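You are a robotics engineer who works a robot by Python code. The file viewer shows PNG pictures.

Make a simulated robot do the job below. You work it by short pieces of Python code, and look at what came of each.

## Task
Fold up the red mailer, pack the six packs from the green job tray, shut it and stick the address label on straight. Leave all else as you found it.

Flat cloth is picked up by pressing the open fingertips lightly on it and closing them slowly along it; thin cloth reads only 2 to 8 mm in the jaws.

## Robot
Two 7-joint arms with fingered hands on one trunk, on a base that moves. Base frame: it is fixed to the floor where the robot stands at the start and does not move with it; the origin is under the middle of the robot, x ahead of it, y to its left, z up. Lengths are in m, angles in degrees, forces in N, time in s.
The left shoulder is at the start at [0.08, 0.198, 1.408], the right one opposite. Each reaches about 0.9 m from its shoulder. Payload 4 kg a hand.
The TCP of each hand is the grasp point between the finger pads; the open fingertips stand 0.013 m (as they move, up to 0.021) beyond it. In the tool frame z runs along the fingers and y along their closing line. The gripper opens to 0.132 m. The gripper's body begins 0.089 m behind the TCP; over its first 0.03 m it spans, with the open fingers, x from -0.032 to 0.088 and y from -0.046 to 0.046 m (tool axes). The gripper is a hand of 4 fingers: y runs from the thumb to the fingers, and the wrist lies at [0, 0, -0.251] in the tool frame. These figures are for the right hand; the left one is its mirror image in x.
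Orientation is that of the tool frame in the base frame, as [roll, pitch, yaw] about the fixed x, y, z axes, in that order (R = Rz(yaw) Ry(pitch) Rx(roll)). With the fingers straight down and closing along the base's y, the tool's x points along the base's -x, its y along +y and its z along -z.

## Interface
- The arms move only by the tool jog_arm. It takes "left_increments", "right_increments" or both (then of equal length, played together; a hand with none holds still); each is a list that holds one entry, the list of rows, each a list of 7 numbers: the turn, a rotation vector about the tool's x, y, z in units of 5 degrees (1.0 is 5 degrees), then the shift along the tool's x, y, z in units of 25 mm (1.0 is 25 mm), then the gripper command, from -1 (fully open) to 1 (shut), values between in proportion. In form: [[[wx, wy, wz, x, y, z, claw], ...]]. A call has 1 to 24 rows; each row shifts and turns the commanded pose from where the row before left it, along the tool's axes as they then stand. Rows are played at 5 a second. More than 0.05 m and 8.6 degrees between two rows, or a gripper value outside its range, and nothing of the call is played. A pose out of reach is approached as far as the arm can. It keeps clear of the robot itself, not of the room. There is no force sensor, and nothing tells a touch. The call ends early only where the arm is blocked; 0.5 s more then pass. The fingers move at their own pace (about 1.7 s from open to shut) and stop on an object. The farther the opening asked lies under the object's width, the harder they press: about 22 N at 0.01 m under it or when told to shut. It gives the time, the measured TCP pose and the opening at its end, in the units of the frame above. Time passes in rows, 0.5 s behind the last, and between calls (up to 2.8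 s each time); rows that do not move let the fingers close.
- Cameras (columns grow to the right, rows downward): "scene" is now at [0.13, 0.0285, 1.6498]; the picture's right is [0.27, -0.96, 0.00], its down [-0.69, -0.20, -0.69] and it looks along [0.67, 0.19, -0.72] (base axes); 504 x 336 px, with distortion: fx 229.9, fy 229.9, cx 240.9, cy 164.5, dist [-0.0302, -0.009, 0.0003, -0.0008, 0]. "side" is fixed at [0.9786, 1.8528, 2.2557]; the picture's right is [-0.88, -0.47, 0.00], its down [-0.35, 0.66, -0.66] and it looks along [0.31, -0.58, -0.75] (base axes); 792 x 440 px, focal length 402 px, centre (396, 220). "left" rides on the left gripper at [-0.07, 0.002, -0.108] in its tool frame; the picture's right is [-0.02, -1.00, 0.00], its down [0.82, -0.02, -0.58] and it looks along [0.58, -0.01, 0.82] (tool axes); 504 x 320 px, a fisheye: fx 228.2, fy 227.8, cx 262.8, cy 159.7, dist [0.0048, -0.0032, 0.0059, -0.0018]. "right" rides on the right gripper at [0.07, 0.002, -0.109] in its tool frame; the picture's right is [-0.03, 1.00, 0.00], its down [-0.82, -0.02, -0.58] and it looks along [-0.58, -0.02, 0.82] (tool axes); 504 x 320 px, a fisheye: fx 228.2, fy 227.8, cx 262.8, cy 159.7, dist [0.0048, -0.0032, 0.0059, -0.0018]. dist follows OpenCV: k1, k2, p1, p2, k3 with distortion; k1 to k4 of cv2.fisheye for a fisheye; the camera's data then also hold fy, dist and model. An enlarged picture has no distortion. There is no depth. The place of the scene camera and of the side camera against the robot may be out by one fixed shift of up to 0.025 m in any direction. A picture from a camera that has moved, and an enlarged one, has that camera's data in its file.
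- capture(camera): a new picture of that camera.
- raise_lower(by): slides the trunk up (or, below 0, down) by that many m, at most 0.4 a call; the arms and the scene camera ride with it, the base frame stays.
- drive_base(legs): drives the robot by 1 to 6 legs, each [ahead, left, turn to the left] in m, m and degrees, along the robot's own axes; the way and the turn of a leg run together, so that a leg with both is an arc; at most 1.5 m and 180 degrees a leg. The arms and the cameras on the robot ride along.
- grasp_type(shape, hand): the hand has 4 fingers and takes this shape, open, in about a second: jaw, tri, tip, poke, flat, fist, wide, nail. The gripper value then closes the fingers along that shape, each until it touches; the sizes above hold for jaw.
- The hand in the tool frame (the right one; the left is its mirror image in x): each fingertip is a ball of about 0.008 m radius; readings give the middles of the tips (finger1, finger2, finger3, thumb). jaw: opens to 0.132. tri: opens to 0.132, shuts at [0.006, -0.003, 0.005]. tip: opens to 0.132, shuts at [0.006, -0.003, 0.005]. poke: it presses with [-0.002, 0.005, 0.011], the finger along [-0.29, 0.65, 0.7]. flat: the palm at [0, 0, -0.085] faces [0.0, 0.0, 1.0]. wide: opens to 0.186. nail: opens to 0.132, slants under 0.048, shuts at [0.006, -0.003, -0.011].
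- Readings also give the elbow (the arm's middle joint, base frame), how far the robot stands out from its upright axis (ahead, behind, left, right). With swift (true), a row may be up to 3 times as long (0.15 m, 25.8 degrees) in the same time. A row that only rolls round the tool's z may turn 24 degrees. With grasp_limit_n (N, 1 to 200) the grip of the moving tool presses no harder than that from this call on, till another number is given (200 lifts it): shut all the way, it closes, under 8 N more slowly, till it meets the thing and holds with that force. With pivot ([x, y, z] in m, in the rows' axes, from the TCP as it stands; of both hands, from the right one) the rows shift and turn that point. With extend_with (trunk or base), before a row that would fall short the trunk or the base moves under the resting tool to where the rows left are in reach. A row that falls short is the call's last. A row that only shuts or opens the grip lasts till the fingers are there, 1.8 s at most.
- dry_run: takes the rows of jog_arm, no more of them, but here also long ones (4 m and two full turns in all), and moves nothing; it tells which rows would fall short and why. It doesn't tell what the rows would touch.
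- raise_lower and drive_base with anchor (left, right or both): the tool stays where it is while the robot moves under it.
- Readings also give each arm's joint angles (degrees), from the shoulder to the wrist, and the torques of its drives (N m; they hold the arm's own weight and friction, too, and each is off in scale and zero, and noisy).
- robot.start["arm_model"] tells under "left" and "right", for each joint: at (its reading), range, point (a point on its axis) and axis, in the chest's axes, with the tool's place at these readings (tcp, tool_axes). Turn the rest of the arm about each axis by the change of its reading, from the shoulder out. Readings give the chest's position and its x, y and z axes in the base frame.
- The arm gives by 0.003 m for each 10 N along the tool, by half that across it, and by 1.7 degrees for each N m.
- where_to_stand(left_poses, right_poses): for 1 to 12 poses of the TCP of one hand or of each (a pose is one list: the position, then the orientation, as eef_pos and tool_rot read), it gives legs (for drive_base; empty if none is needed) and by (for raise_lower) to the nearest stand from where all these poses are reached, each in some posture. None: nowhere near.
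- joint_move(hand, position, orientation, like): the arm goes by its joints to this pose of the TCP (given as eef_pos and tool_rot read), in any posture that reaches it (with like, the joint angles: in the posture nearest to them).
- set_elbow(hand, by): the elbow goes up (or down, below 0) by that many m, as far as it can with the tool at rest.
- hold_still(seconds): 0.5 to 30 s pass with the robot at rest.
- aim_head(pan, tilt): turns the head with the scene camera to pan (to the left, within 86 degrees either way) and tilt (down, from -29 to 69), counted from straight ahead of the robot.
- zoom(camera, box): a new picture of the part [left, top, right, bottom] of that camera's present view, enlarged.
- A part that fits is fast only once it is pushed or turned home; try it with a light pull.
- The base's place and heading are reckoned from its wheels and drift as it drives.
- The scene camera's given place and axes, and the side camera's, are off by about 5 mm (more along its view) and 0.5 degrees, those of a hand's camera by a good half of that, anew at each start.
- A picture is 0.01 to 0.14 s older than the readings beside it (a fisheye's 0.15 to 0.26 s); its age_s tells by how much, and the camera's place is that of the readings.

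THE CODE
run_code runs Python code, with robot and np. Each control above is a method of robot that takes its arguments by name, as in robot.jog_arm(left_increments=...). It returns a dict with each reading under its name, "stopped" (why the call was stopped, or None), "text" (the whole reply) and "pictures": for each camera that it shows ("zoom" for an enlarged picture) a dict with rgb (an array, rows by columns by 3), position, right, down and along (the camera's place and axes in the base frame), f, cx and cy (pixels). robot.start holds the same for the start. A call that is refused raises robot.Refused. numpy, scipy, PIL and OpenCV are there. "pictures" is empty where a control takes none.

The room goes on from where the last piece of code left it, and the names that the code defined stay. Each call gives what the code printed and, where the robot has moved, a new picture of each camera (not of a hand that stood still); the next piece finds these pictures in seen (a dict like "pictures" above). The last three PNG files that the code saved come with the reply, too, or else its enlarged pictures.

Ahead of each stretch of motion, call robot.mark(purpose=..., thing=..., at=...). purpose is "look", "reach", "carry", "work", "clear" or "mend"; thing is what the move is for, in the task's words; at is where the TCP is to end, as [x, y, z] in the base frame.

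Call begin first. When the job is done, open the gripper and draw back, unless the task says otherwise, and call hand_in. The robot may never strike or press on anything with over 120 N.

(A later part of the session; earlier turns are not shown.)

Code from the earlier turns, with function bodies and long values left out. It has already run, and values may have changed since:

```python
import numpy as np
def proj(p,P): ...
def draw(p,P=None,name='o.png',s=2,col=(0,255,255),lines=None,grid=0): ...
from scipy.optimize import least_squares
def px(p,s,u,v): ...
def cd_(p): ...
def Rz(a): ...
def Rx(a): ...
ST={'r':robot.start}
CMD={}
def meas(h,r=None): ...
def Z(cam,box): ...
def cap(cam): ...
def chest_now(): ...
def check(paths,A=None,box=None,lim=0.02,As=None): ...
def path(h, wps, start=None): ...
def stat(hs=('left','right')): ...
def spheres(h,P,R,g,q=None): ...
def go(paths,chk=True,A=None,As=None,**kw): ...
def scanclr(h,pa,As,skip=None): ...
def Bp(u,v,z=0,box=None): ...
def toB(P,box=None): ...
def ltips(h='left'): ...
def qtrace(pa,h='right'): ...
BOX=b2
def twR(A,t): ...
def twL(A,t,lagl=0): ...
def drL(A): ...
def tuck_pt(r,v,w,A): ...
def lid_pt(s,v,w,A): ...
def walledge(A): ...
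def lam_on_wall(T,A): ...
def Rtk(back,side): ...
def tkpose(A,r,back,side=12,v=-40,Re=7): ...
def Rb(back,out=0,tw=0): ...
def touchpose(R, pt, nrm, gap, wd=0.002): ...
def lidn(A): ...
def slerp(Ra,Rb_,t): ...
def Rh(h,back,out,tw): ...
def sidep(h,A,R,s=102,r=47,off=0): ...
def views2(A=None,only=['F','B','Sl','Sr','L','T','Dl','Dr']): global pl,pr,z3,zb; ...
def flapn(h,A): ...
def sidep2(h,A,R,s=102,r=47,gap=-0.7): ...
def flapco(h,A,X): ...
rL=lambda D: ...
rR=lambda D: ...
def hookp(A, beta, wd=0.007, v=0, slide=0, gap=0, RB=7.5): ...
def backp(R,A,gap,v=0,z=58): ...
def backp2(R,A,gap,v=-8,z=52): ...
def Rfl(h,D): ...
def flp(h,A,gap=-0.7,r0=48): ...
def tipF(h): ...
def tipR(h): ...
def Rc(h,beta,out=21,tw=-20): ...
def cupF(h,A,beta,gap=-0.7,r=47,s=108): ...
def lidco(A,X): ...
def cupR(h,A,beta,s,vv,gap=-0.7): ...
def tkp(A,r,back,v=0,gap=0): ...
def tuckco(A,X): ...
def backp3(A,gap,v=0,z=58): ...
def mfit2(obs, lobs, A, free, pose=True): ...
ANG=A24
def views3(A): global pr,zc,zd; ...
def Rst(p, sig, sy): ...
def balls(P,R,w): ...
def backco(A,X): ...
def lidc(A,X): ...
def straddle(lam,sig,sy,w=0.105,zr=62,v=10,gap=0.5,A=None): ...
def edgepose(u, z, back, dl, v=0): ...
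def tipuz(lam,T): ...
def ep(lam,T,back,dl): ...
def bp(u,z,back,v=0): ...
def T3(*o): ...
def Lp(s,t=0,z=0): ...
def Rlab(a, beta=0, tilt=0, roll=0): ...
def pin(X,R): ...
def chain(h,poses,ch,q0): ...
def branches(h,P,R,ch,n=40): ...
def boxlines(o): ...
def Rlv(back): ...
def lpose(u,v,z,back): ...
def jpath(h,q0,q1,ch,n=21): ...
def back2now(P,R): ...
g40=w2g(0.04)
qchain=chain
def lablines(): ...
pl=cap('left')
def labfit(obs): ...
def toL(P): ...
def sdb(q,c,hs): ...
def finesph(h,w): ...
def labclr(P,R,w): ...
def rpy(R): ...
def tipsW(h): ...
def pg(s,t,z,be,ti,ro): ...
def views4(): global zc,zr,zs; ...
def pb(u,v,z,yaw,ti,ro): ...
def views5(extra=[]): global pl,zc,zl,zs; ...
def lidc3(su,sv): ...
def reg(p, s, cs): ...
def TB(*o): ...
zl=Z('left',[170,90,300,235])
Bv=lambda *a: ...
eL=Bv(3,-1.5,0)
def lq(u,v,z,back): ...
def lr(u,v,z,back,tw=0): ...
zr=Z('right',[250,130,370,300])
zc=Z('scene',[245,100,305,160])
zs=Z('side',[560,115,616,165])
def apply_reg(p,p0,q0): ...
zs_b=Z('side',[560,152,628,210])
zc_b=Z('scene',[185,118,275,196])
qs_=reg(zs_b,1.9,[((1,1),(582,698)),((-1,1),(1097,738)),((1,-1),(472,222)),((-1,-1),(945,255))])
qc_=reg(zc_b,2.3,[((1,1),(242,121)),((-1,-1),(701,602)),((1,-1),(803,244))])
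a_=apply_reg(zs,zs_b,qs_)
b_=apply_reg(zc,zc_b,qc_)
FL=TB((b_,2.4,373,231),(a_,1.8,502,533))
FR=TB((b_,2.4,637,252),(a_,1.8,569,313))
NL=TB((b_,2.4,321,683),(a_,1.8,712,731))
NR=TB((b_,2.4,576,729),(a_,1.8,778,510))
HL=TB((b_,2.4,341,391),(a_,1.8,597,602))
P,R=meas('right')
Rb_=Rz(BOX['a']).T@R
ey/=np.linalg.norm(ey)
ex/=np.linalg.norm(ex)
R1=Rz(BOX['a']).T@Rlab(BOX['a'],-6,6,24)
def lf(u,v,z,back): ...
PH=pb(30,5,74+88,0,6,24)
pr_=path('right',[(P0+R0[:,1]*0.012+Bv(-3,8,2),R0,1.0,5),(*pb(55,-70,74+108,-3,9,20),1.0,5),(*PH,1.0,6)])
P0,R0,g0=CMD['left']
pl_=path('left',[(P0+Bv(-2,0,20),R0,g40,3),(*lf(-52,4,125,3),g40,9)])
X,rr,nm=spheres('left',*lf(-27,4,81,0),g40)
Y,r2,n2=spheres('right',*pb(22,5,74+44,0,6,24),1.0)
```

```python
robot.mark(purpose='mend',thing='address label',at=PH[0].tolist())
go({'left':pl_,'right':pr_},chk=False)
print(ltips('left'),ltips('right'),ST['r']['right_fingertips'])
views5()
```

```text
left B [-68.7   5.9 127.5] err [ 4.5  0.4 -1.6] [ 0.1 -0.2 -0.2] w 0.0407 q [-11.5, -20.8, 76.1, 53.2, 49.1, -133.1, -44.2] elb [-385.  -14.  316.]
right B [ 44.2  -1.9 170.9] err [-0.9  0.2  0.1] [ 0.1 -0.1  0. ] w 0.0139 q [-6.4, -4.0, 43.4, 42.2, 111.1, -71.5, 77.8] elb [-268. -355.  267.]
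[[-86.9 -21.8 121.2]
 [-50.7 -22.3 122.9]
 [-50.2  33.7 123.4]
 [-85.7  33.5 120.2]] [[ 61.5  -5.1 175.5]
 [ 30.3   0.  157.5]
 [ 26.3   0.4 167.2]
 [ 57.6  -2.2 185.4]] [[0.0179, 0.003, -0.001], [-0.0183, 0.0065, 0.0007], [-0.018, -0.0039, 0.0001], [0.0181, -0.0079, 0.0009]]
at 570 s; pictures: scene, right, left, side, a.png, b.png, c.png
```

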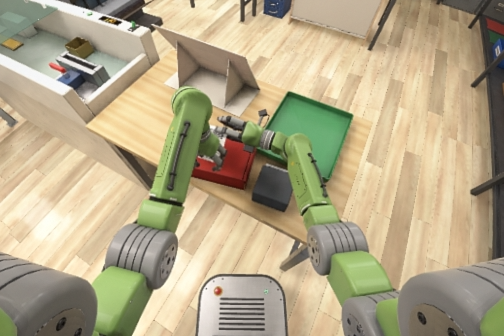

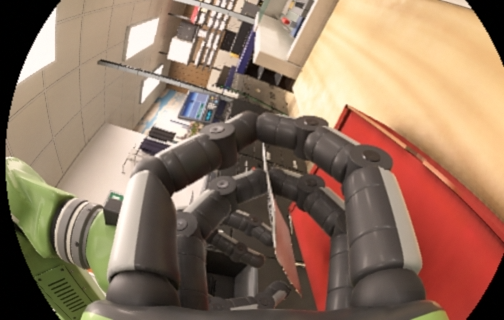

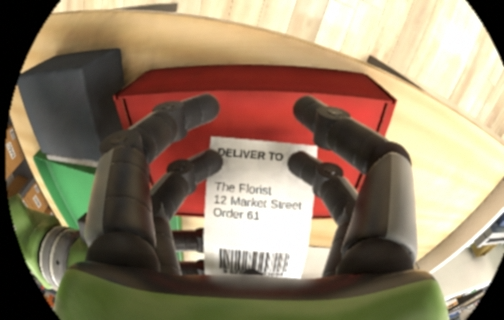

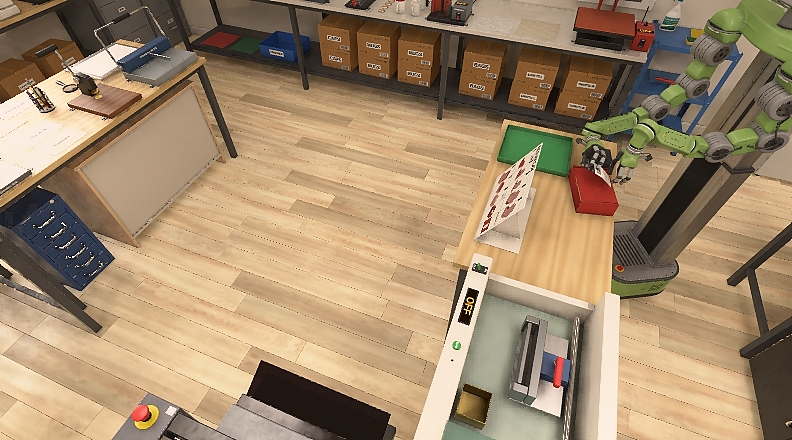

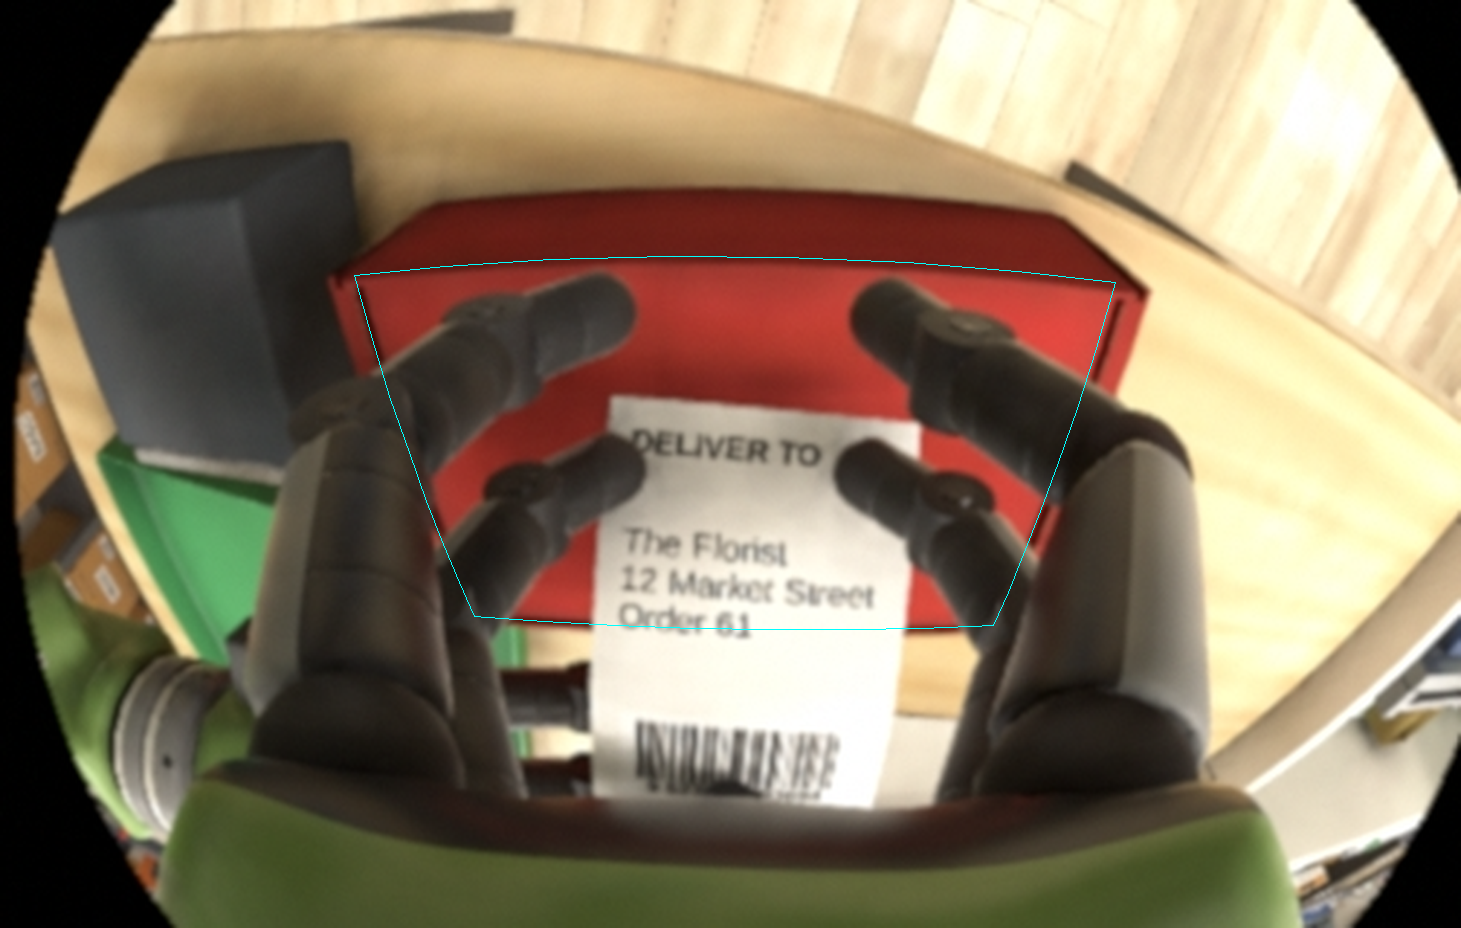

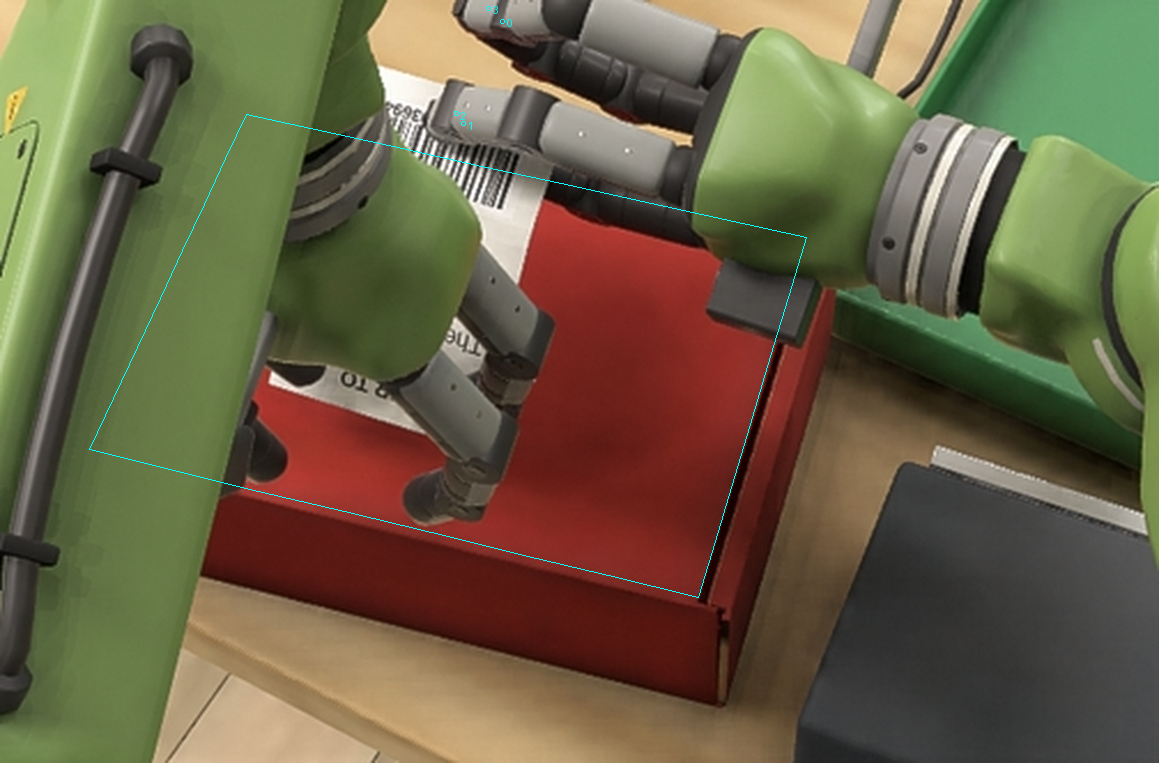

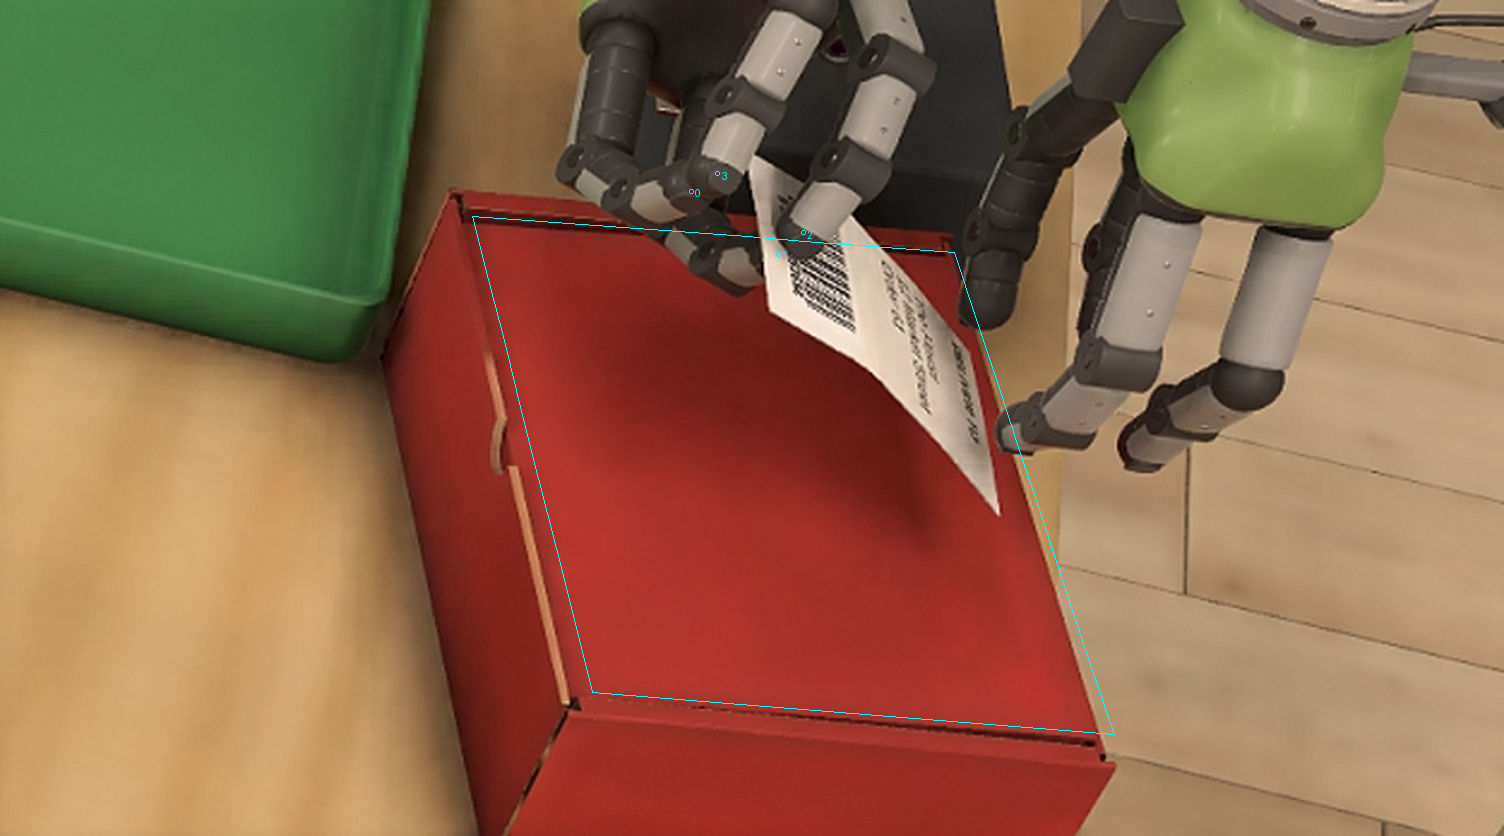

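```python
qs_=reg(zs,1.9,[((1,1),(582,698)),((-1,1),(1097,738)),((1,-1),(472,222)),((-1,-1),(945,255))])
ql_=reg(pl,2.9,[((-1,1),(1118,293)),((-1,-1),(362,284))])
qc_=reg(zc,2.3,[((-1,-1),(703,602))])
NL=TB((qs_,1.9,999,515),(ql_,2.9,920,423),(qc_,2.3,269,383));NR=TB((qs_,1.9,968,348),(ql_,2.9,611,395))
d=NL-NR;print(np.linalg.norm(d),'yaw',np.degrees(np.arctan2(-d[0],d[1])),'lvl',np.degrees(np.arcsin(d[2]/np.linalg.norm(d))))
# whole-label fit: three strips with parallel hinges
def strips(x):
    R=Rz(x[3])@Rx(x[4]);p=np.array(x[:3]);out=[p]
    for a in x[5:8]:p=p+R@np.array([-np.cos(np.radians(a)),0,-np.sin(np.radians(a))])*38.1;out.append(p)
    return np.array([[k+R[:,1]*38.1,k-R[:,1]*38.1] for k in out])
def stripfit(obs,x0):
    def res(x):
        S=strips(x);o=[(x-x0)[5:]/50]
        for p,s,i,j,c in obs:
            if isinstance(i,tuple): # a point somewhere on the side edge of strip i[0]
                q=proj(p,[Bp(*S[i[0],j]),Bp(*S[i[0]+1,j])]);t=q[1]-q[0];t/=np.linalg.norm(t);X=Bp(*S[i[0],j]);o.append([np.cross(np.r_[t,0],np.r_[np.array(px(p,s,*c)[1:])-q[0],0])[2]/(p['f']/np.linalg.norm(X-p['position'])/1000)])
            else:
                X=Bp(*S[i,j]);o.append((proj(p,X)[0]-px(p,s,*c)[1:])/(p['f']/np.linalg.norm(X-p['position'])/1000))
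        return np.concatenate(o)
    r=least_squares(res,x0);print('front mid',np.round(r.x[:3],1),'yaw %.1f level %.1f'%tuple(r.x[3:5]),'slopes',np.round(r.x[5:],1),'rear mid',np.round(strips(r.x)[3].mean(0),1),'res',np.round(r.fun[3:],1));return r.x
xl=stripfit([(qs_,1.9,0,0,(769,309)),(qs_,1.9,0,1,(750,154)),(qs_,1.9,3,0,(999,515)),(qs_,1.9,3,1,(968,348)),(qs_,1.9,1,0,(872,372)),(ql_,2.9,3,0,(920,423)),(ql_,2.9,3,1,(611,395)),(qc_,2.3,3,0,(269,383)),
 (ql_,2.9,(0,),0,(876,790)),(ql_,2.9,(0,),1,(591,780)),(ql_,2.9,(1,),0,(905,620)),(ql_,2.9,(1,),1,(593,600))],np.array([42,4,168,0,0,25,40,42.]))
```

```text
reg [-3.   3.5 11.9  0.1  0.2  0.2] [ 0.3 -1.   1.2  0.6 -1.7 -0.8  0.2  1.1]
reg [-1.5 -2.4  1.9 -0.   0.  -0. ] [ 0.  0. -0. -0.]
reg [ 0.8  1.5  0.7  0.1 -0.1  0. ] [-0. -0.]
[-50.   47.8 104.5] [1.3 0.8 1.7]
[-56.3 -29.3 104.4] [0.9 0.9]
77.38330868344944 yaw -4.648923029034797 lvl 0.07053533074048869
front mid [ 38.    0.9 171.3] yaw -5.3 level 0.1 slopes [25.6 39.3 43.5] rear mid [-53.1   9.4 104.4] res [ 1.2  1.5 -0.7 -0.9  0.8  0.3  1.1  1.5 -0.5 -0.8  0.2  0.7  0.   0.4  2.4 -0.6  0.1 -0.  -0.1 -0.1]
at 570 s; pictures: none, as the robot has not moved
```

```python
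e_=Bv(-0.9,0.2,0)
PH2=pb(31.5,6.5,74+42.5,5,6,24)
pr_=path('right',[(*pb(30,6.5,74+66,5,6,24),1.0,4),(*PH2,1.0,6)])
eL=Bv(4,0,0)
pl_=path('left',[(None,None,None,2),(*lf(-38,4,112,0),g40,8)])
scanclr('right',pr_,[ANG])
X,rr,nm=spheres('left',*lf(-31,4,81,-2),g40);Y,r2,n2=spheres('right',*pb(23,6.5,74+42.5,5,6,24),1.0);D=np.linalg.norm(X[:,None]-Y[None],axis=2)-rr[:,None]-r2[None];i,j=np.unravel_index(D.argmin(),D.shape);print(D.min(),toB(X[i]),toB(Y[j]))
go({'left':pl_,'right':pr_})
print(ltips('left'),ltips('right'))
views5()
```

```text
0:L43 1:L37 2:L31 3:L26 4:L21 5:L17 6:L13 7:L9 8:L6 9:L3
0.018959161481441618 [-32.6819 -40.1247 147.3818] [  7.0388 -40.1765 151.7402]
10 rows; right/fing/L 3@9, right/body/L 6@9, right/body/Dr 6@9, right/body/Rr 7@9, right/body/Ir 7@9, right/body/Sr 8@9, right/body/FEr 14@9, right/body/T 17@9, right/body/F 19@9 {'left': array([ -11.,  -14.,   73.,   47.,   50., -134.,  -44.]), 'right': array([ -5.,  12.,  29.,  30., 117., -80.,  69.])}
left B [-55.7   2.  116.8] err [ 4.3 -2.  -0.2] [-0.  -0.4 -0.1] w 0.0407 q [-11.8, -14.0, 72.9, 46.9, 49.1, -133.1, -43.9] elb [-360.  -12.  319.]
right B [ 47.2   0.1 123.9] err [-1.4 -0.8 -0.1] [ 0.1 -0.   0. ] w 0.0139 q [-5.2, 10.4, 30.1, 30.9, 117.5, -79.9, 69.7] elb [-229. -345.  270.]
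[[-74.2 -25.7 111.5]
 [-38.  -26.2 111.3]
 [-37.5  29.8 111.7]
 [-73.1  29.6 110.3]] [[ 64.8  -1.6 128.5]
 [ 33.2   0.8 110.5]
 [ 29.2   0.9 120.2]
 [ 60.6   1.1 138.4]]
at 579 s; pictures: scene, right, left, side, a.png, b.png, c.png
```

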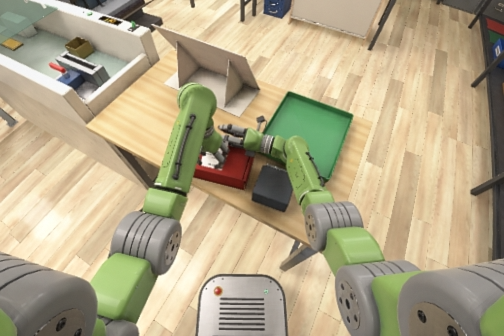

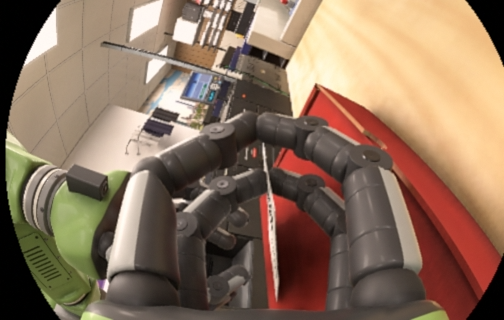

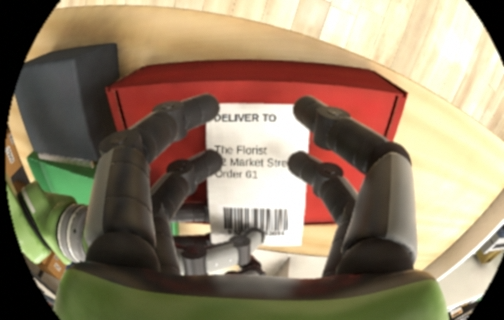

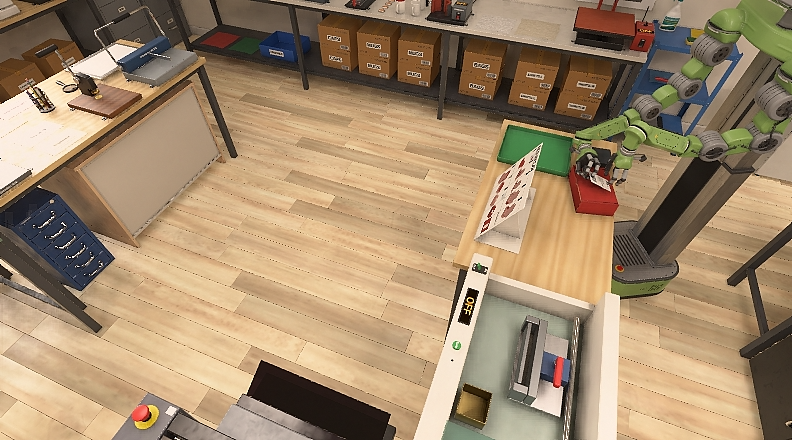

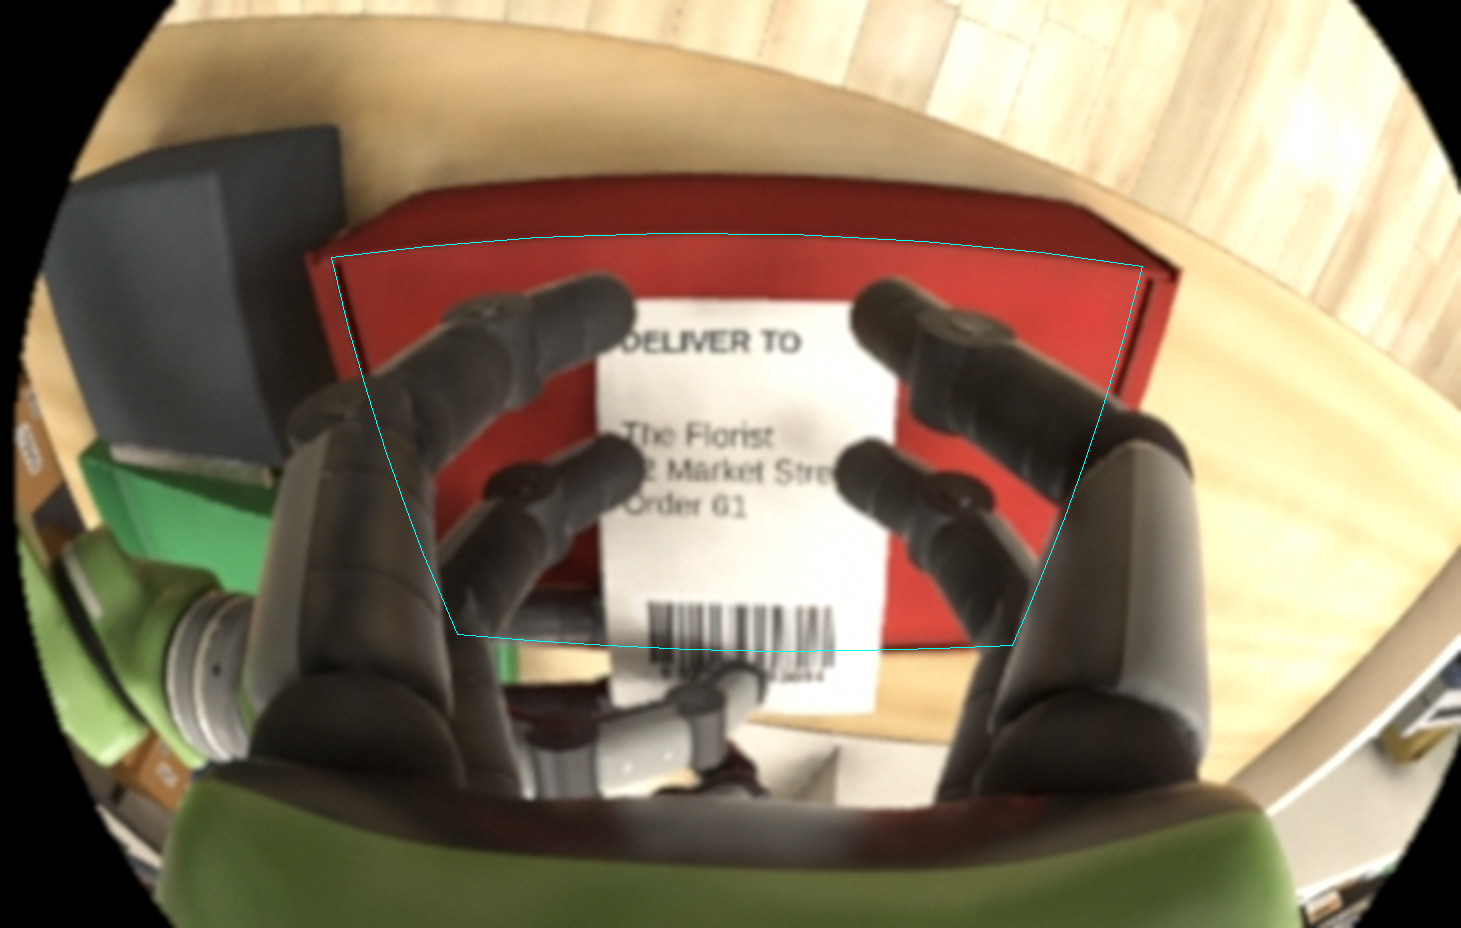

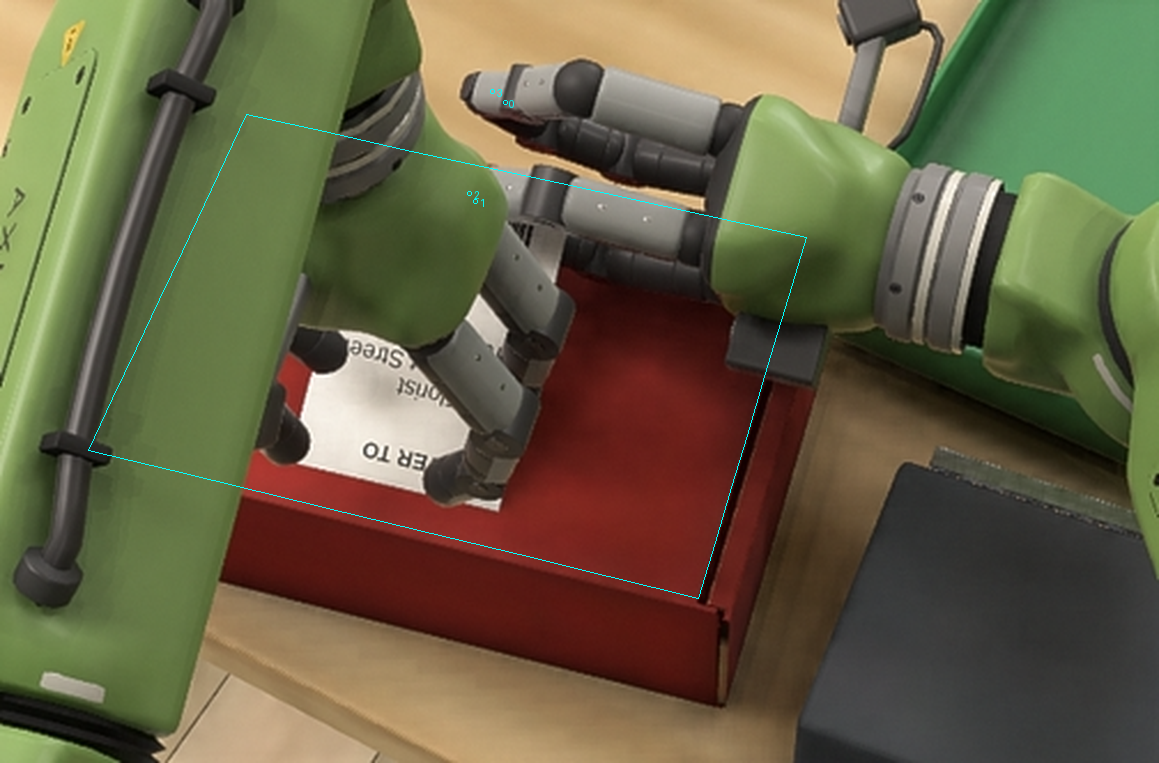

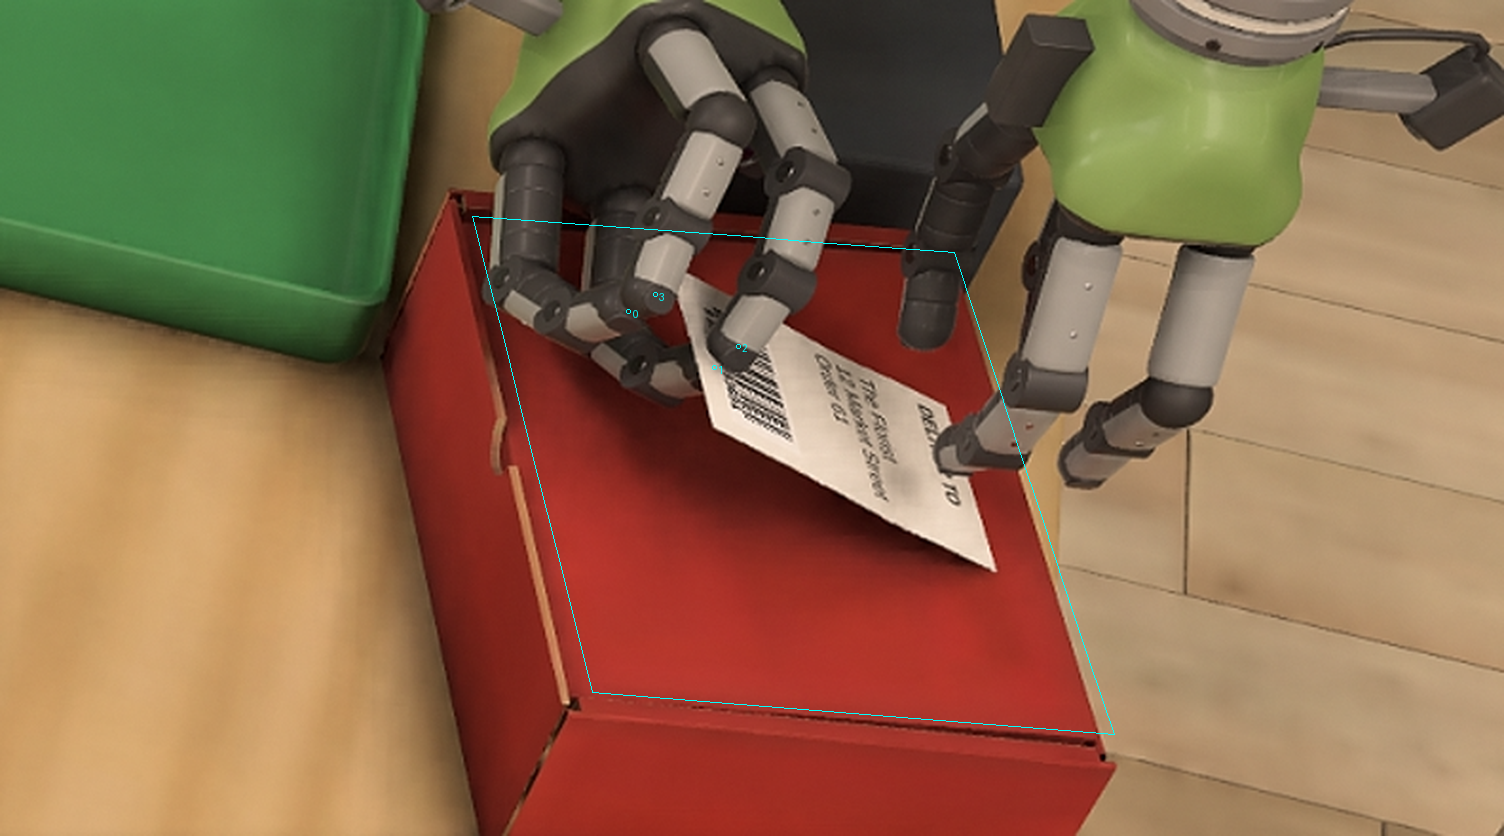

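```python
P0,R0,g0=CMD['right']
pr_=path('right',[(None,None,None,2),(P0+Bv(-9.5,0,0),R0,1.0,6),(None,None,None,2)])
eL=Bv(4,-1.5,0)
pl_=path('left',[(*lf(-34,3,96,-1),g40,2),(*lf(-33,3,78,-1.5),g40,6),(None,None,None,2)])
robot.mark(purpose='work',thing='address label',at=pl_[-1][0].tolist())
go({'left':pl_,'right':pr_})
print(ltips('left'),ltips('right'),ST['r']['right_fingertips'])
def views6():
    global zl,zr,zs,pl
    pl=cap('left');draw(pl,None,'a.png',2.9)
    zr=Z('right',[230,150,340,315]);draw(zr,None,'b.png',1.8)
    zs=Z('side',[578,162,614,196]);draw(zs,None,'c.png',1.8)
views6()
```

```text
10 rows; left/tip/L -4@7, left/tip/B -1@7, right/fing/L 3@0, right/body/L 6@0, right/body/Dr 6@2, right/body/Rr 7@3, right/body/Ir 7@3, right/body/Sr 8@3, right/body/FEr 14@0, right/body/T 17@0, right/body/label 18@7, right/body/F 19@0 {'left': array([ -11.,  -10.,   66.,   45.,   46., -129.,  -47.]), 'right': array([ -6.,   8.,  31.,  32., 117., -79.,  70.])}
left B [-49.2   2.3  85.8] err [ 5.7 -2.2  2.3] [-0.  -0.5 -0.2] w 0.0412 q [-11.9, -9.7, 66.5, 44.6, 45.9, -128.4, -47.0] elb [-354.  -15.  312.]
right B [ 37.2   1.9 124.1] err [-1.9  1.1  0.1] [ 0.1 -0.   0. ] w 0.0139 q [-5.7, 7.4, 31.8, 32.8, 117.2, -79.2, 70.2] elb [-238. -345.  266.]
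[[-67.8 -25.3  80.9]
 [-31.6 -25.8  79.9]
 [-31.1  30.2  80.3]
 [-66.7  30.   79.7]] [[ 54.7   0.3 128.7]
 [ 23.2   2.6 110.7]
 [ 19.2   2.7 120.4]
 [ 50.6   2.9 138.6]] [[0.0179, 0.003, -0.001], [-0.0183, 0.0065, 0.0007], [-0.018, -0.0039, 0.0001], [0.0181, -0.0079, 0.0009]]
at 587 s; pictures: scene, right, left, side, a.png, b.png, c.png
```

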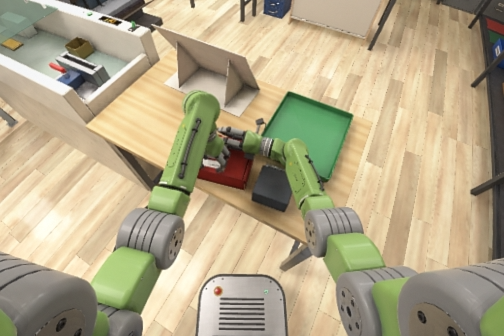

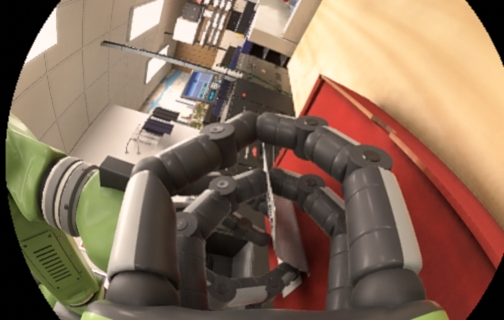

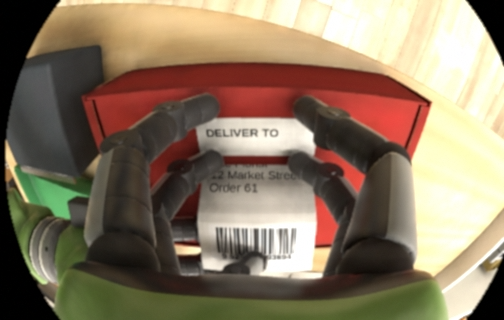

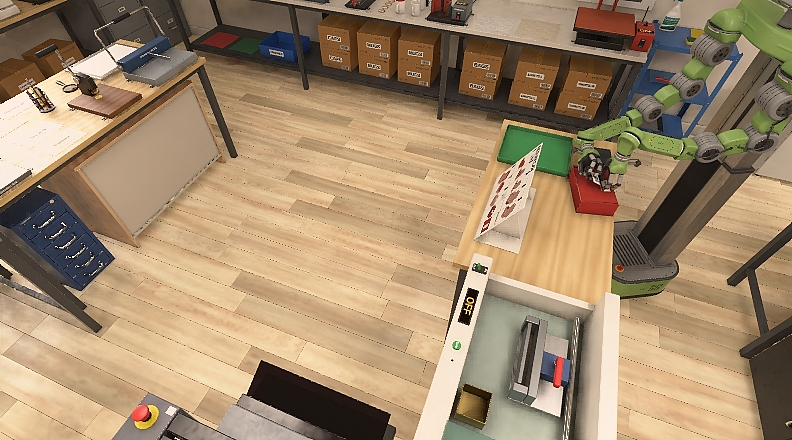

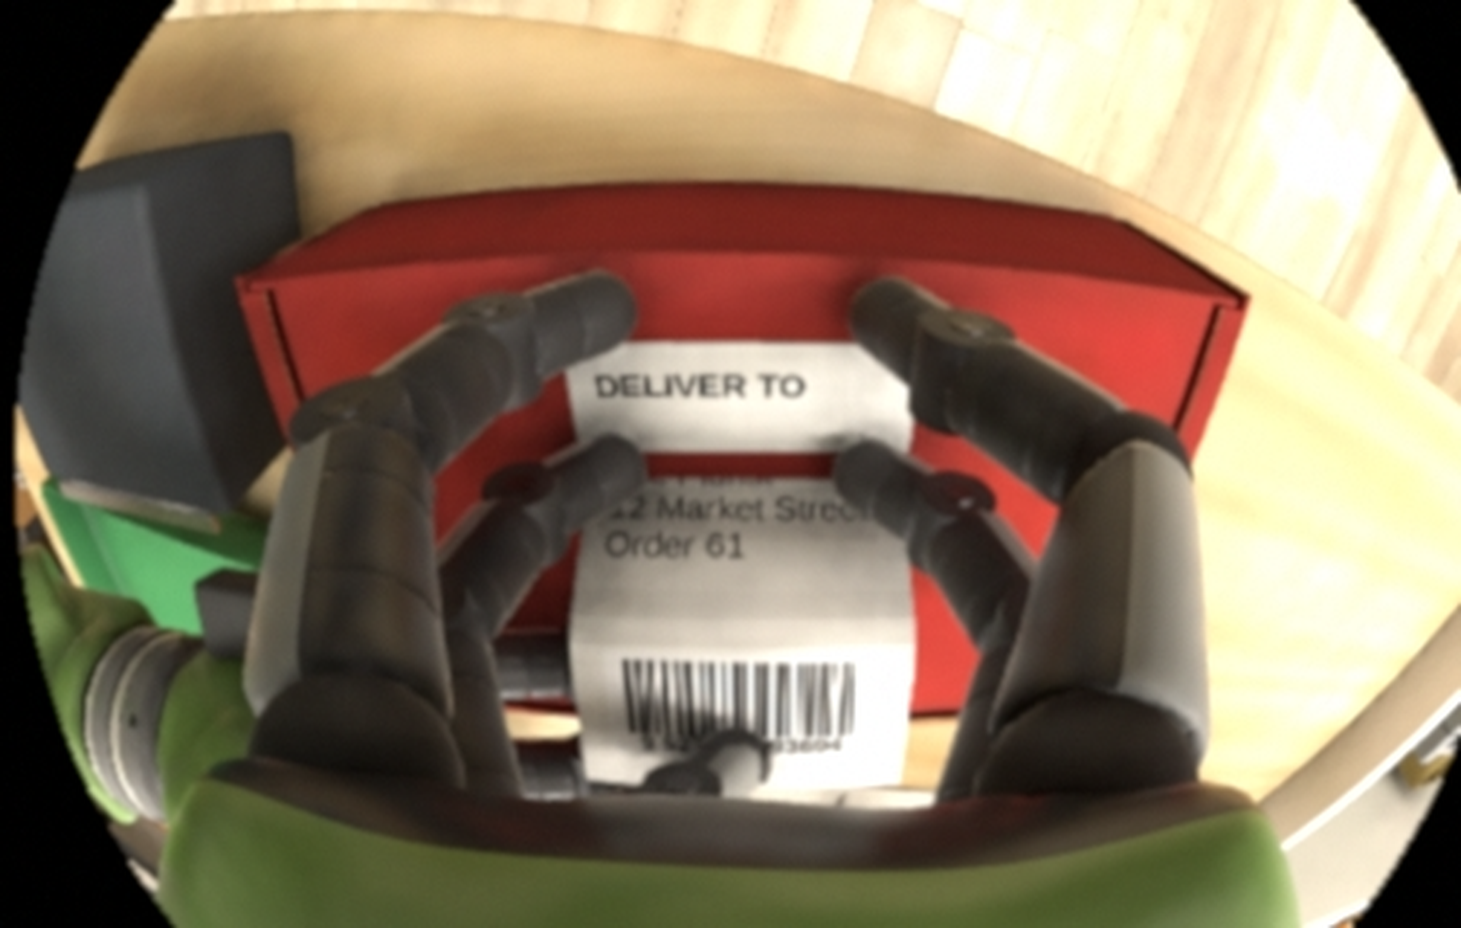

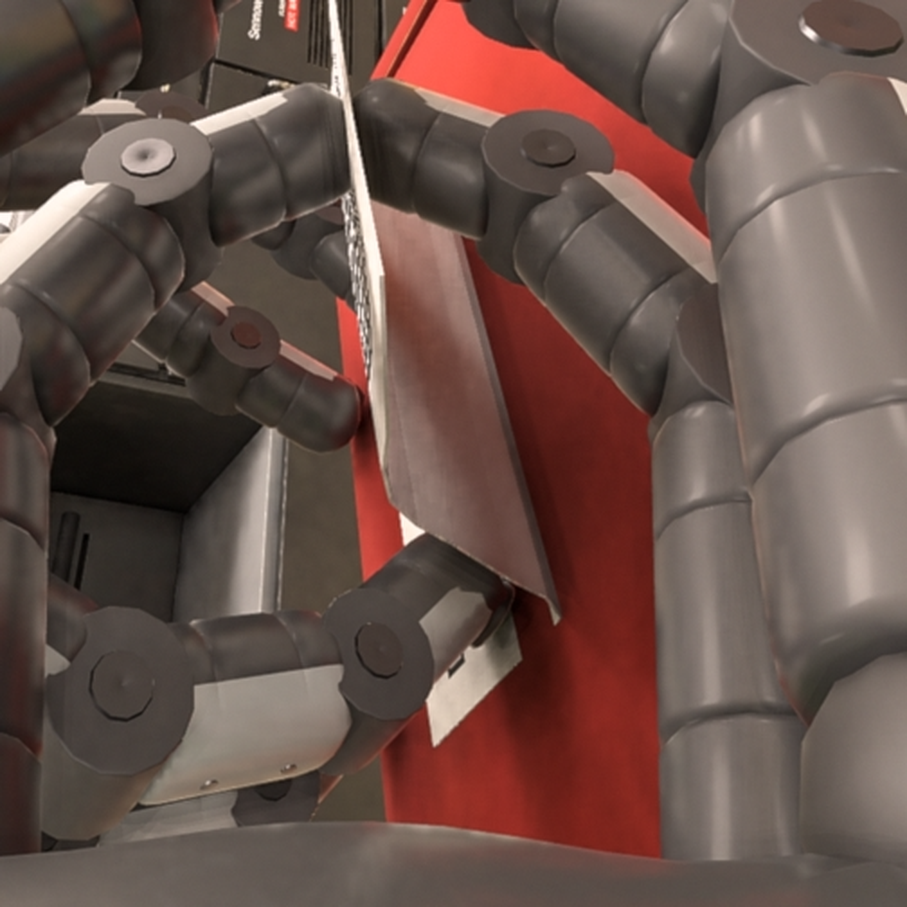

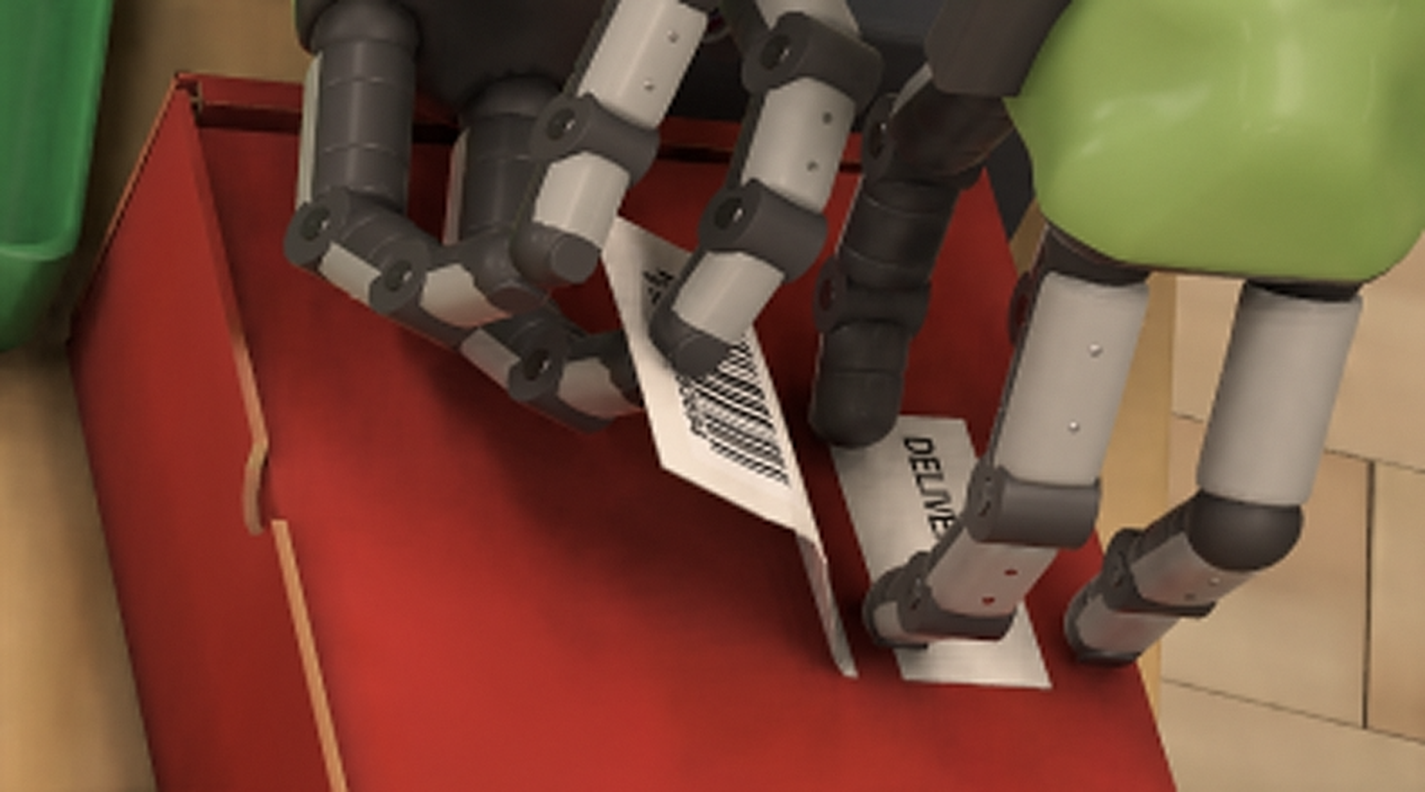

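```python
P0,R0,g0=CMD['left']
pl_=path('left',[(P0+Bv(-1,0,16),R0,g40,4)])
go({'left':pl_},chk=False)
print(ltips('left'))
views6()
```

```text
left B [-51.8   2.9  99. ] err [ 4.  -1.6 -0.5] [-0.  -0.1 -0.2] w 0.0403 q [-11.9, -10.8, 69.4, 44.3, 47.7, -131.1, -45.3] elb [-357.  -16.  314.]
[[-70.5 -24.7  94.3]
 [-34.3 -25.2  93. ]
 [-33.8  30.8  93.4]
 [-69.4  30.6  93. ]]
at 594 s; pictures: scene, left, side, a.png, b.png, c.png
```

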